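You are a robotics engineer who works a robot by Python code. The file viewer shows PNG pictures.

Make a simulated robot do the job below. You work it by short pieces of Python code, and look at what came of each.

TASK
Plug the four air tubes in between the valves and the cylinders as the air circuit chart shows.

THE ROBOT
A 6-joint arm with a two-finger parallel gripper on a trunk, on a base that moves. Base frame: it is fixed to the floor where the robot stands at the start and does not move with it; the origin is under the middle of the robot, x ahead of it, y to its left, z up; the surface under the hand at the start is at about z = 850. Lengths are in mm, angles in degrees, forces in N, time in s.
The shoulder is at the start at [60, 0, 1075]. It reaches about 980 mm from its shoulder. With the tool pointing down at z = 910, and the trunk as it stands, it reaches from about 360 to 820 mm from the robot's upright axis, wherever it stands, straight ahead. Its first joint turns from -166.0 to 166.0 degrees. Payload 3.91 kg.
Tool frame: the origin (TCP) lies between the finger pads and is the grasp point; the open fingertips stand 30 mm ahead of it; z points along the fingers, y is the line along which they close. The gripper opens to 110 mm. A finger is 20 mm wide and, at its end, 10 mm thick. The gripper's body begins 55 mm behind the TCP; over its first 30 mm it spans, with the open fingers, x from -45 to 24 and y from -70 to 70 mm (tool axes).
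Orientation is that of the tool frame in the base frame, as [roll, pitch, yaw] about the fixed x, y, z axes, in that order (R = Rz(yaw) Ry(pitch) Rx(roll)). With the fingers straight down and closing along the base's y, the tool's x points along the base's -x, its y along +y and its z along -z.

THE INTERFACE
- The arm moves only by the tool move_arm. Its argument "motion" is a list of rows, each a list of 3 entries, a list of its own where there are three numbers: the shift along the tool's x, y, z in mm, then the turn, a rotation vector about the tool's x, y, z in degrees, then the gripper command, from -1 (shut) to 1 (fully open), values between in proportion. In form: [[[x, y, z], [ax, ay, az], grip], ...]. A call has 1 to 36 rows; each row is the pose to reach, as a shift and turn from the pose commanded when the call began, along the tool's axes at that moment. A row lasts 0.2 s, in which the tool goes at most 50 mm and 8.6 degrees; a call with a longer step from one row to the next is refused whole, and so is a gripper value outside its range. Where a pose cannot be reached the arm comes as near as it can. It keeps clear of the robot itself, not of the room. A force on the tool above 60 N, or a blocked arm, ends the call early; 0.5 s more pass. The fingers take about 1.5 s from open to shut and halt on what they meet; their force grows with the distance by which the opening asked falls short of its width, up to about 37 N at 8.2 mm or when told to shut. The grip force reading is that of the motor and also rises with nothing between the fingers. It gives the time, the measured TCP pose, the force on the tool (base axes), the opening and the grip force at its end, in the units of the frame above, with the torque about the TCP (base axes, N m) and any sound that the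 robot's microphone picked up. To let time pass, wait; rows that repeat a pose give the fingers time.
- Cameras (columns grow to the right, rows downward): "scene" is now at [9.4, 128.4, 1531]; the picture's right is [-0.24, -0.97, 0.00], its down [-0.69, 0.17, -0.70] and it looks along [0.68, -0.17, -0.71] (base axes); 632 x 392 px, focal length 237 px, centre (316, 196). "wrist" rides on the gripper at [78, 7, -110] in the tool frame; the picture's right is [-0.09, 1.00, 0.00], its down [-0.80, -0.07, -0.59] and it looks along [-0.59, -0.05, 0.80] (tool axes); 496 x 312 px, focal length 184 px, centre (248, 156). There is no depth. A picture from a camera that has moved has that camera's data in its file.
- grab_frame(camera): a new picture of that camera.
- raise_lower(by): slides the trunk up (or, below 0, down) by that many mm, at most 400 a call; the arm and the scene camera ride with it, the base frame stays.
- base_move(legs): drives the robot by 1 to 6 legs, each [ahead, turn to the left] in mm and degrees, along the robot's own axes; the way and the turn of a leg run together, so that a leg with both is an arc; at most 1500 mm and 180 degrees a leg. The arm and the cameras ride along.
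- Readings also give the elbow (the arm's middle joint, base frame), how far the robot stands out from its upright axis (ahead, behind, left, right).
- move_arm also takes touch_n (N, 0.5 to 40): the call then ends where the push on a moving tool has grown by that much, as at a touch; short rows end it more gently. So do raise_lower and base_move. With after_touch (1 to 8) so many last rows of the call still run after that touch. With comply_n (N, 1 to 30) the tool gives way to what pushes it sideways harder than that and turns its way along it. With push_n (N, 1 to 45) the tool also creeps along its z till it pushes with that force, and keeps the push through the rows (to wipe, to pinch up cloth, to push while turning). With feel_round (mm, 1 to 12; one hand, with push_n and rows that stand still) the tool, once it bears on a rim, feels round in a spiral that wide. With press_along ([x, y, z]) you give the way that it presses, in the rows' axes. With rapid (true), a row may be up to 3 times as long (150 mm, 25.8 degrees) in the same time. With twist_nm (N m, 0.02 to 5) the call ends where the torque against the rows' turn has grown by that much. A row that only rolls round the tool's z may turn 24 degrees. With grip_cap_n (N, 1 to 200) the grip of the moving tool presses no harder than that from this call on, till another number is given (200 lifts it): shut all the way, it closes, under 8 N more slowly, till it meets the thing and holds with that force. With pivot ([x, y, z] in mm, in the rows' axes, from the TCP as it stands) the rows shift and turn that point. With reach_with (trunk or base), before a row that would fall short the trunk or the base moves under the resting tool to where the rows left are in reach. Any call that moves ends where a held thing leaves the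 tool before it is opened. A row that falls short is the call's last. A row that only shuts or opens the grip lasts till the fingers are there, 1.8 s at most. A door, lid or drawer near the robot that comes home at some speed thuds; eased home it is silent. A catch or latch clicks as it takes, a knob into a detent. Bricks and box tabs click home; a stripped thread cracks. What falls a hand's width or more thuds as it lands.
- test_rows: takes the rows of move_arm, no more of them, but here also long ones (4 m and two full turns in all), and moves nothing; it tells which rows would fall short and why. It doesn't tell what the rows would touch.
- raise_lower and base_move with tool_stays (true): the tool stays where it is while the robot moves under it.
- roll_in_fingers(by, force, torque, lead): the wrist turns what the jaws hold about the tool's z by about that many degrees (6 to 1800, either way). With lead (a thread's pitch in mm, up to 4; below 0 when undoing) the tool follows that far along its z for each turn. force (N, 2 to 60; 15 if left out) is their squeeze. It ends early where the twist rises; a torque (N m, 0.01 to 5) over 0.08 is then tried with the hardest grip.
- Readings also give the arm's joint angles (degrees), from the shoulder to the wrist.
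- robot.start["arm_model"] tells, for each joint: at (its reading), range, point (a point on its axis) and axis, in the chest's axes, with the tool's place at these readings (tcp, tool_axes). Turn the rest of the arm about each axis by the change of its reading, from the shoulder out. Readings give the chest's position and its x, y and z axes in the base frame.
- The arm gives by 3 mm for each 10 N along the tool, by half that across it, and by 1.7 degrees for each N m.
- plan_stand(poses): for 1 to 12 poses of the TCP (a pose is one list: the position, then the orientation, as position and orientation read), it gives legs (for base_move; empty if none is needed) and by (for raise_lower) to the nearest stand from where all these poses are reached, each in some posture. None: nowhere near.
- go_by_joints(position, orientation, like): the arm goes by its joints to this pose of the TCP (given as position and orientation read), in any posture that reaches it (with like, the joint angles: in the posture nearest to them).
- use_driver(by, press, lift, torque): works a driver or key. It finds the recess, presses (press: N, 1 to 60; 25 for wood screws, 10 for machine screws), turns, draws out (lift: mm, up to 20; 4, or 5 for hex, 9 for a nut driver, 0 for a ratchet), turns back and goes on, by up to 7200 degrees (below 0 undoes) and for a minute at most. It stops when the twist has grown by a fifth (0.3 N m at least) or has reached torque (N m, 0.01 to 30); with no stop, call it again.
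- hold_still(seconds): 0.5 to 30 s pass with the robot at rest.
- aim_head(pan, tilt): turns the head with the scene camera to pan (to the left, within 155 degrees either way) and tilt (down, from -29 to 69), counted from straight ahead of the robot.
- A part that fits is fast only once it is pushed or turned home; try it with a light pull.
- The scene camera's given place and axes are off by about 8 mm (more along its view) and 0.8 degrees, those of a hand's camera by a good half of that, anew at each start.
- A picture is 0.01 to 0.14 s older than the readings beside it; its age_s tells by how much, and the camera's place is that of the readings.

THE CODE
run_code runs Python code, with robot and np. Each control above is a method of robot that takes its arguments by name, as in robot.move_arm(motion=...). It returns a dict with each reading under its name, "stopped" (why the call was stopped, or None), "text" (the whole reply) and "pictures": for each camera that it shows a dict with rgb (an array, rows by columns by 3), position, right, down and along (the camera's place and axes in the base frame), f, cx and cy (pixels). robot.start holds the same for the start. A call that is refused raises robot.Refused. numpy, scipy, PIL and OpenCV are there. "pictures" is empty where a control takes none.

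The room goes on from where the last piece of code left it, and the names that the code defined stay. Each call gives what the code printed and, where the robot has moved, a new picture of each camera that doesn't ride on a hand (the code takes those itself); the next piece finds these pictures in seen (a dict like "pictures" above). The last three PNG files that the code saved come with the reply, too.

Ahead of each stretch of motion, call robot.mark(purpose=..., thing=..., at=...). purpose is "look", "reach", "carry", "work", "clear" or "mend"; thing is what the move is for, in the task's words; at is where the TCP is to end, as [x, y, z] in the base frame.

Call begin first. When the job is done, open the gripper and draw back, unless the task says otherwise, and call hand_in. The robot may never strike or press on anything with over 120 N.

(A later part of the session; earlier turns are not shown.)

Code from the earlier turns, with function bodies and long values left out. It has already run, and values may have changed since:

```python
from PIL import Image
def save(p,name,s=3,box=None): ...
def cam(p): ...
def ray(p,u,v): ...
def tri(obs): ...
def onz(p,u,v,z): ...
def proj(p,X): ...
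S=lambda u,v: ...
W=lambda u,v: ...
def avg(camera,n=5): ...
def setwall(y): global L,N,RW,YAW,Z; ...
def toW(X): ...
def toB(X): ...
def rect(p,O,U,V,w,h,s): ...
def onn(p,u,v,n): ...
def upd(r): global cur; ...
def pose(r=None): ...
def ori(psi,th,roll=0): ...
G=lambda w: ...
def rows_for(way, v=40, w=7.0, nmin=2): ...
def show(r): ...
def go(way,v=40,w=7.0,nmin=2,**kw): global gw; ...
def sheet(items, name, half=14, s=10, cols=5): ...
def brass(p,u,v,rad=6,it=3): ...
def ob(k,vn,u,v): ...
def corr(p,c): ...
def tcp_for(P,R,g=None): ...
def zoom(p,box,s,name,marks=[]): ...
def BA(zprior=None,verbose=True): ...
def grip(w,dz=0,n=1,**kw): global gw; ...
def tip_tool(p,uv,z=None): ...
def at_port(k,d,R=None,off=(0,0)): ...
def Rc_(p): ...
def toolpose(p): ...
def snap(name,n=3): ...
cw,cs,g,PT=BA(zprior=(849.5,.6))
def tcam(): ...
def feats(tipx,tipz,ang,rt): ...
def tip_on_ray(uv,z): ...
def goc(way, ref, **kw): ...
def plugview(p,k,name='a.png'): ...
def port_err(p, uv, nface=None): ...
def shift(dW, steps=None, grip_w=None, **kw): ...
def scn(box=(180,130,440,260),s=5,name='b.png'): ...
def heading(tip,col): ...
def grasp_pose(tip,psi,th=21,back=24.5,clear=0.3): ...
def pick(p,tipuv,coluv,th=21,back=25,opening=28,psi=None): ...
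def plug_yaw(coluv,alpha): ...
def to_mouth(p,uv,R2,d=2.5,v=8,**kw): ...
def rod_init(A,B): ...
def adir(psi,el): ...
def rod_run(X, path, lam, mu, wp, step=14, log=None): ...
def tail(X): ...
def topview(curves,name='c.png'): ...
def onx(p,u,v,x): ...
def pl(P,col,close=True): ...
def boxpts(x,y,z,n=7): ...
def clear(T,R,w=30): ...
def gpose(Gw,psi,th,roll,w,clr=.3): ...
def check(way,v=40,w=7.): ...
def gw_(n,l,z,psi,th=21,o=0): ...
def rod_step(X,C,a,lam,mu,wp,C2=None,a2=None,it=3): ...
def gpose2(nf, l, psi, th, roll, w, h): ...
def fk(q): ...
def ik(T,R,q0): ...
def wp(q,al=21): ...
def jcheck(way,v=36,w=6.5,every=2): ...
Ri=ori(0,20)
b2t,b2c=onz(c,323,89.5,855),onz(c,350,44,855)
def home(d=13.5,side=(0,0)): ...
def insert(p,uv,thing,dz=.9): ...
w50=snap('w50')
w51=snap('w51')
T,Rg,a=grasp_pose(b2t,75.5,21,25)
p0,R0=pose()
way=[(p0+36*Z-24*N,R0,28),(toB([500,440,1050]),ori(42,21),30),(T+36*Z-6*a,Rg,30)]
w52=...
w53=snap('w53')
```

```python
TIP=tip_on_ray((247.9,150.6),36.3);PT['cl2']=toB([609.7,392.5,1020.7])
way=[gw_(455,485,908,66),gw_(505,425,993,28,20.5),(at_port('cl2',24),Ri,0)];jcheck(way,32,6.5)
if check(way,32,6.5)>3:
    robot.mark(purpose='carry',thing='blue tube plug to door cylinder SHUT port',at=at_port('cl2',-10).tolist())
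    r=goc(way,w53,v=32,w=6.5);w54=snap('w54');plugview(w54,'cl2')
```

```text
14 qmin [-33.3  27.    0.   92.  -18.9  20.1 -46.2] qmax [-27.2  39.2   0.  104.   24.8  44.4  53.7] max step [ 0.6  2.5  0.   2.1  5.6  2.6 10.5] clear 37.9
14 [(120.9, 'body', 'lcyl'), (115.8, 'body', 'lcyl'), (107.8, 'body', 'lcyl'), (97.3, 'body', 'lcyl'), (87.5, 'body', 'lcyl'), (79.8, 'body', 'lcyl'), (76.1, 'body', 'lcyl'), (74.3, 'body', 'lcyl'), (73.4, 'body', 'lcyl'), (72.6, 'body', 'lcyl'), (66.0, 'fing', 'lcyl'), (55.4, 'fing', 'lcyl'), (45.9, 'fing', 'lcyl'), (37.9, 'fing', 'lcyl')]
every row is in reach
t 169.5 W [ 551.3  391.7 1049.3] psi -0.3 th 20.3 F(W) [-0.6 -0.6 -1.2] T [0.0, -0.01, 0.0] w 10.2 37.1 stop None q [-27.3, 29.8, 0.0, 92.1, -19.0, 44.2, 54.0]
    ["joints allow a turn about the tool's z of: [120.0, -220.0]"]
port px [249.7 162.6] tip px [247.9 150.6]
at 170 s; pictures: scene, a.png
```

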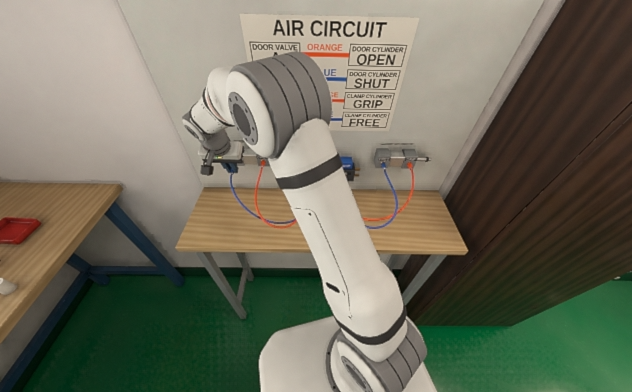

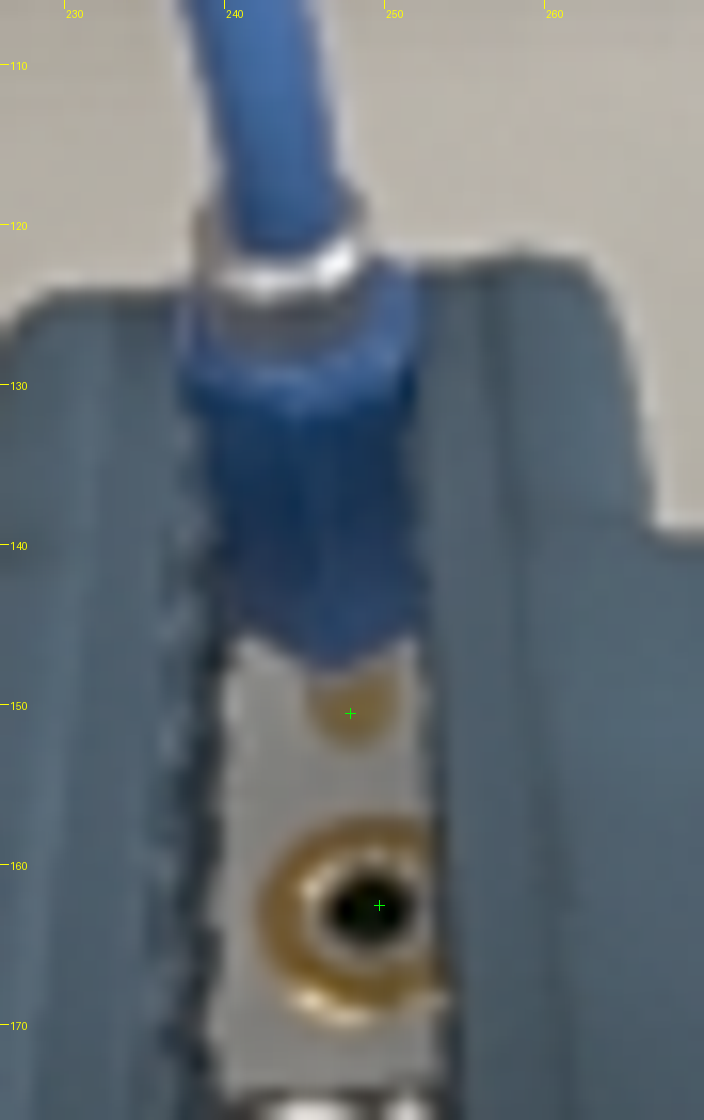

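```python
TIP=tip_on_ray((248.1,150.6),36.3);yw=plug_yaw((243.7,119.8),21)[0];print(TIP,yw)
r=to_mouth(w54,(249.2,162.8),ori(-yw,21));w55=snap('w55');plugview(w55,'cl2')
```

```text
[-22.8   0.3  36.3] 0.38561835307595493
port [ 609.7  391.9 1020.9]
t 170.7 W [ 572.5  389.8 1045.2] psi 0.0 th 20.9 F(W) [-0.8  0.1  0.2] T [0.01, 0.01, 0.03] w 10.2 36.8 stop None q [-26.0, 31.9, 0.0, 88.9, -19.3, 44.8, 52.5]
    ["joints allow a turn about the tool's z of: [120.0, -220.0]"]
port px [249.6 152.5] tip px [248.1 150.6]
at 171 s; pictures: scene, a.png
```

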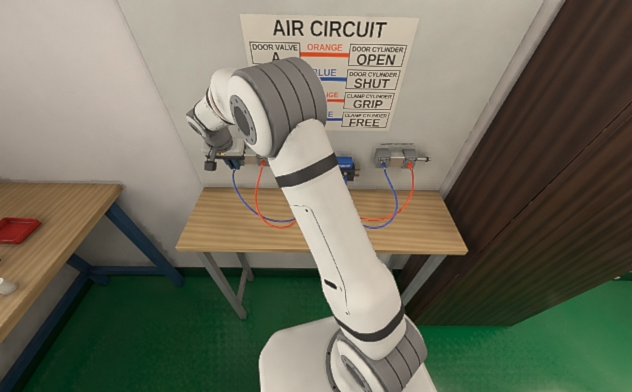

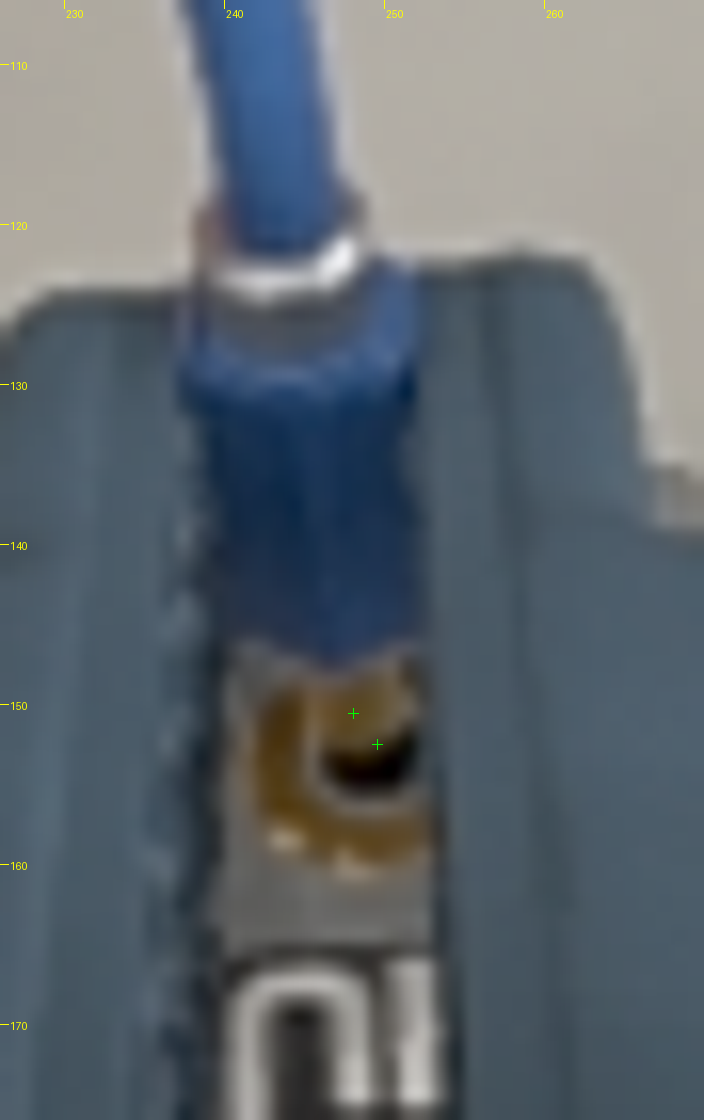

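```python
ok=insert(w55,(249.3,153.0),'blue tube plug into door cylinder SHUT port',dz=.2);w56=snap('w56');plugview(w56,'cl2')
```

```text
raw err [1.3 1.  2. ]
err [1.9 1.  1.6]
t 172.0 W [ 579.5  392.9 1047.4] psi -0.6 th 20.6 F(W) [-4.2 -3.1 -0.1] T [-0.03, 0.12, -0.12] w 10.2 37.3 stop None q [-25.7, 32.9, 0.0, 87.0, -19.0, 46.1, 52.4]
    ["joints allow a turn about the tool's z of: [120.0, -220.0]"]
t 173.5 W [ 589.2  391.8 1048. ] psi -0.4 th 20.0 F(W) [-13.4  -1.1  -2.9] T [0.05, 0.34, 0.03] w 10.2 37.3 stop None q [-25.0, 34.0, 0.0, 84.9, -17.8, 47.2, 50.5]
    ["joints allow a turn about the tool's z of: [120.0, -220.0]", 'heard: snap']
t 174.6 W [ 589.   391.9 1047.6] psi -0.5 th 21.2 F(W) [ 8.   0.8 -0.1] T [-0.03, -0.23, 0.03] w 10.2 36.7 stop None q [-25.3, 33.2, 0.0, 86.5, -19.3, 45.5, 52.1]
    ['mean force: [8.01, -1.78, -0.69]', "joints allow a turn about the tool's z of: [120.0, -220.0]"]
port px [248.2 142.1] tip px [248.1 150.6]
at 175 s; pictures: scene, a.png
```

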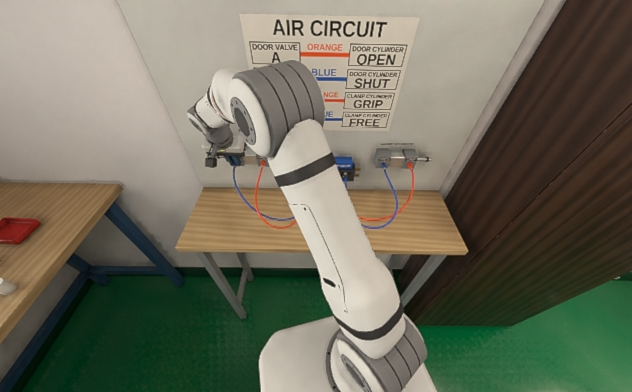

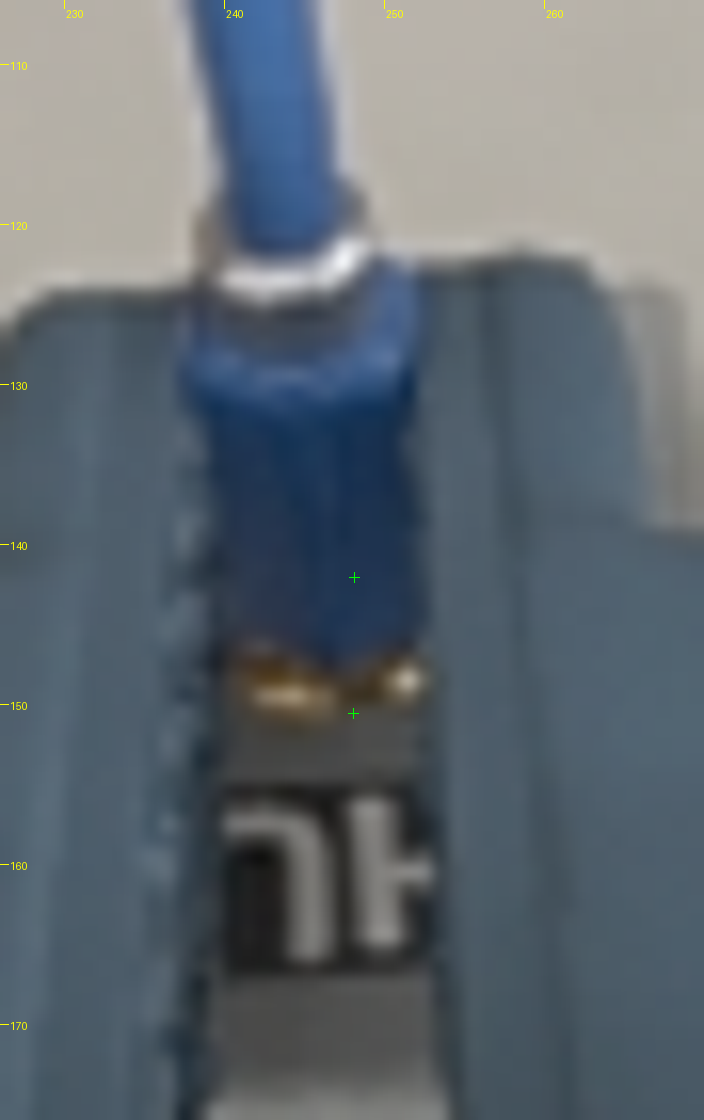

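```python
end=toB([440,290,1170])
robot.mark(purpose='clear',thing='blue tube plug in SHUT port',at=end.tolist())
r=shift([[3.3,0,0]],[1],grip_w=28);gw=28;p0,R0=pose()
way=[(p0+40*Z-25*N,R0,32),(end,ori(-14,22),110)]
if check(way,32)>3:
    r=go(way,v=32);w57=snap('w57');Image.fromarray(w57['rgb'][:200][::-1,::-1]).resize((1984,800),Image.LANCZOS).save('a.png');sc=scn((180,120,450,260),5,'b.png')
```

```text
t 175.6 W [ 588.   391.1 1045.6] psi -0.5 th 20.8 F(W) [-0.6 -0.2 -0.1] T [0.04, 0.01, 0.0] w 28.3 0.1 stop None q [-25.1, 33.6, 0.0, 85.9, -18.7, 45.9, 51.4]
    ["joints allow a turn about the tool's z of: [120.0, -220.0]"]
9 [(10.5, 'fing', 'lcyl'), (23.4, 'fing', 'lcyl'), (43.6, 'fing', 'lcyl'), (67.1, 'fing', 'lcyl'), (91.2, 'fing', 'lcyl'), (113.9, 'fing', 'lcyl'), (133.9, 'fing', 'lcyl'), (150.2, 'fing', 'lcyl'), (162.4, 'fing', 'lcyl')]
every row is in reach
t 178.1 W [ 440.5  291.1 1172.9] psi -13.9 th 22.0 F(W) [-0.1  0.3  0.9] T [0.01, 0.03, 0.0] w 109.4 0.1 stop None q [-29.3, 4.6, 0.0, 108.0, -22.1, 57.2, 68.1]
    ["joints allow a turn about the tool's z of: [100.0, -240.0]"]
at 178 s; pictures: scene, a.png, b.png
```

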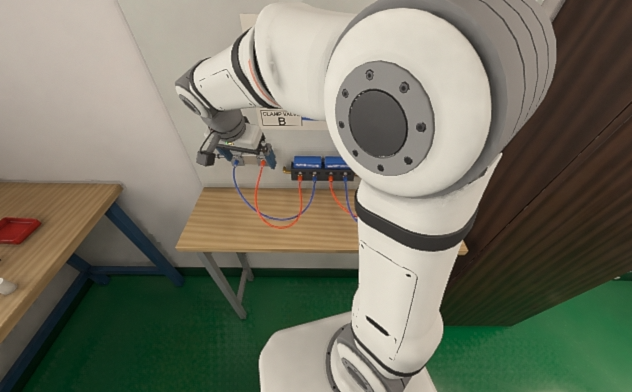

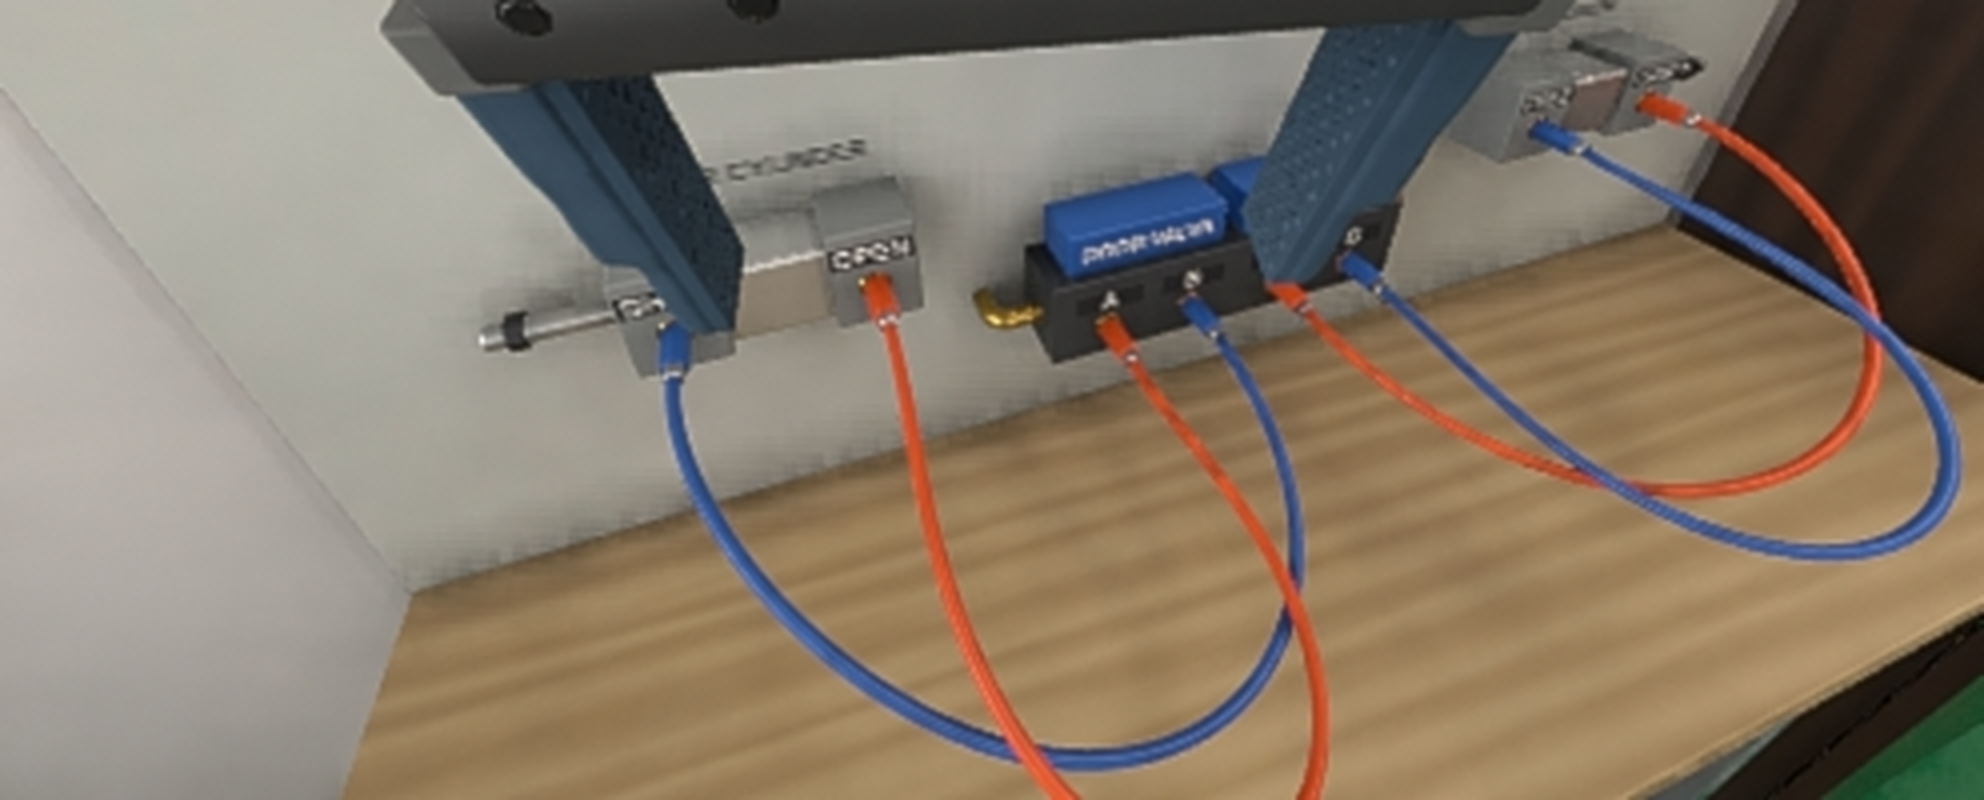

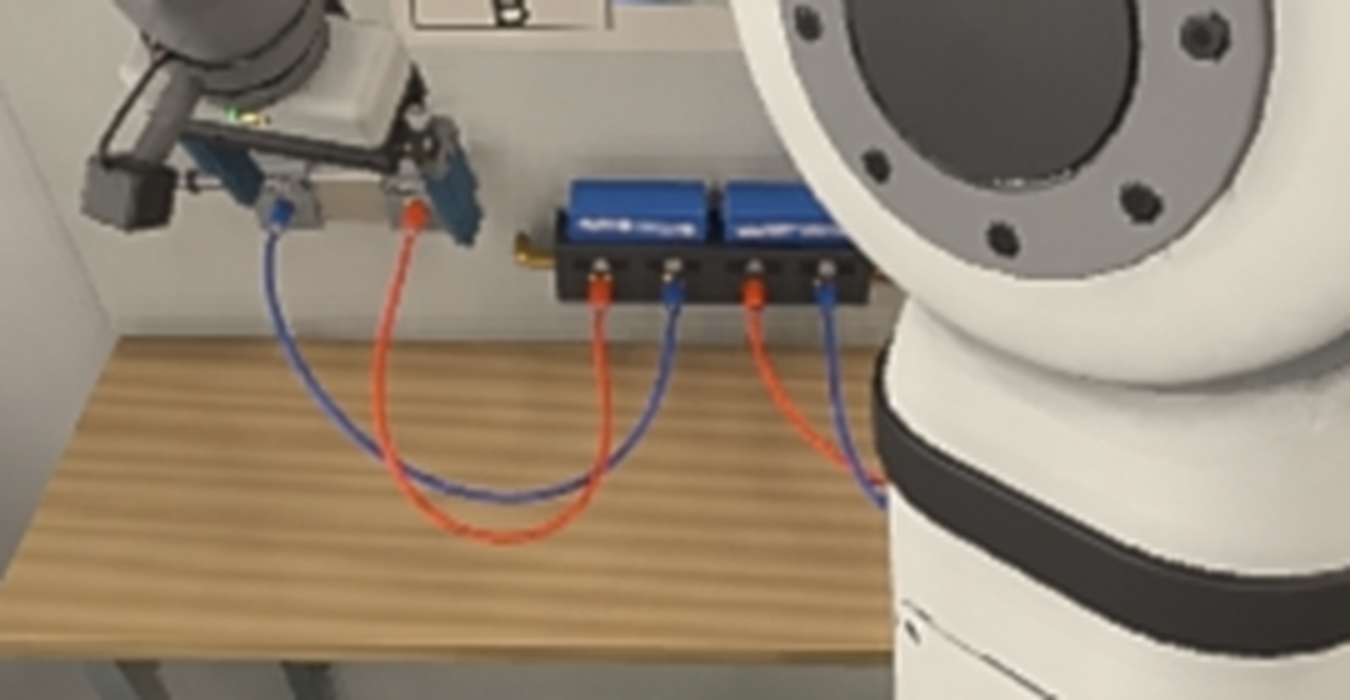

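Request:
hand_in()

```text
Handed in.
```

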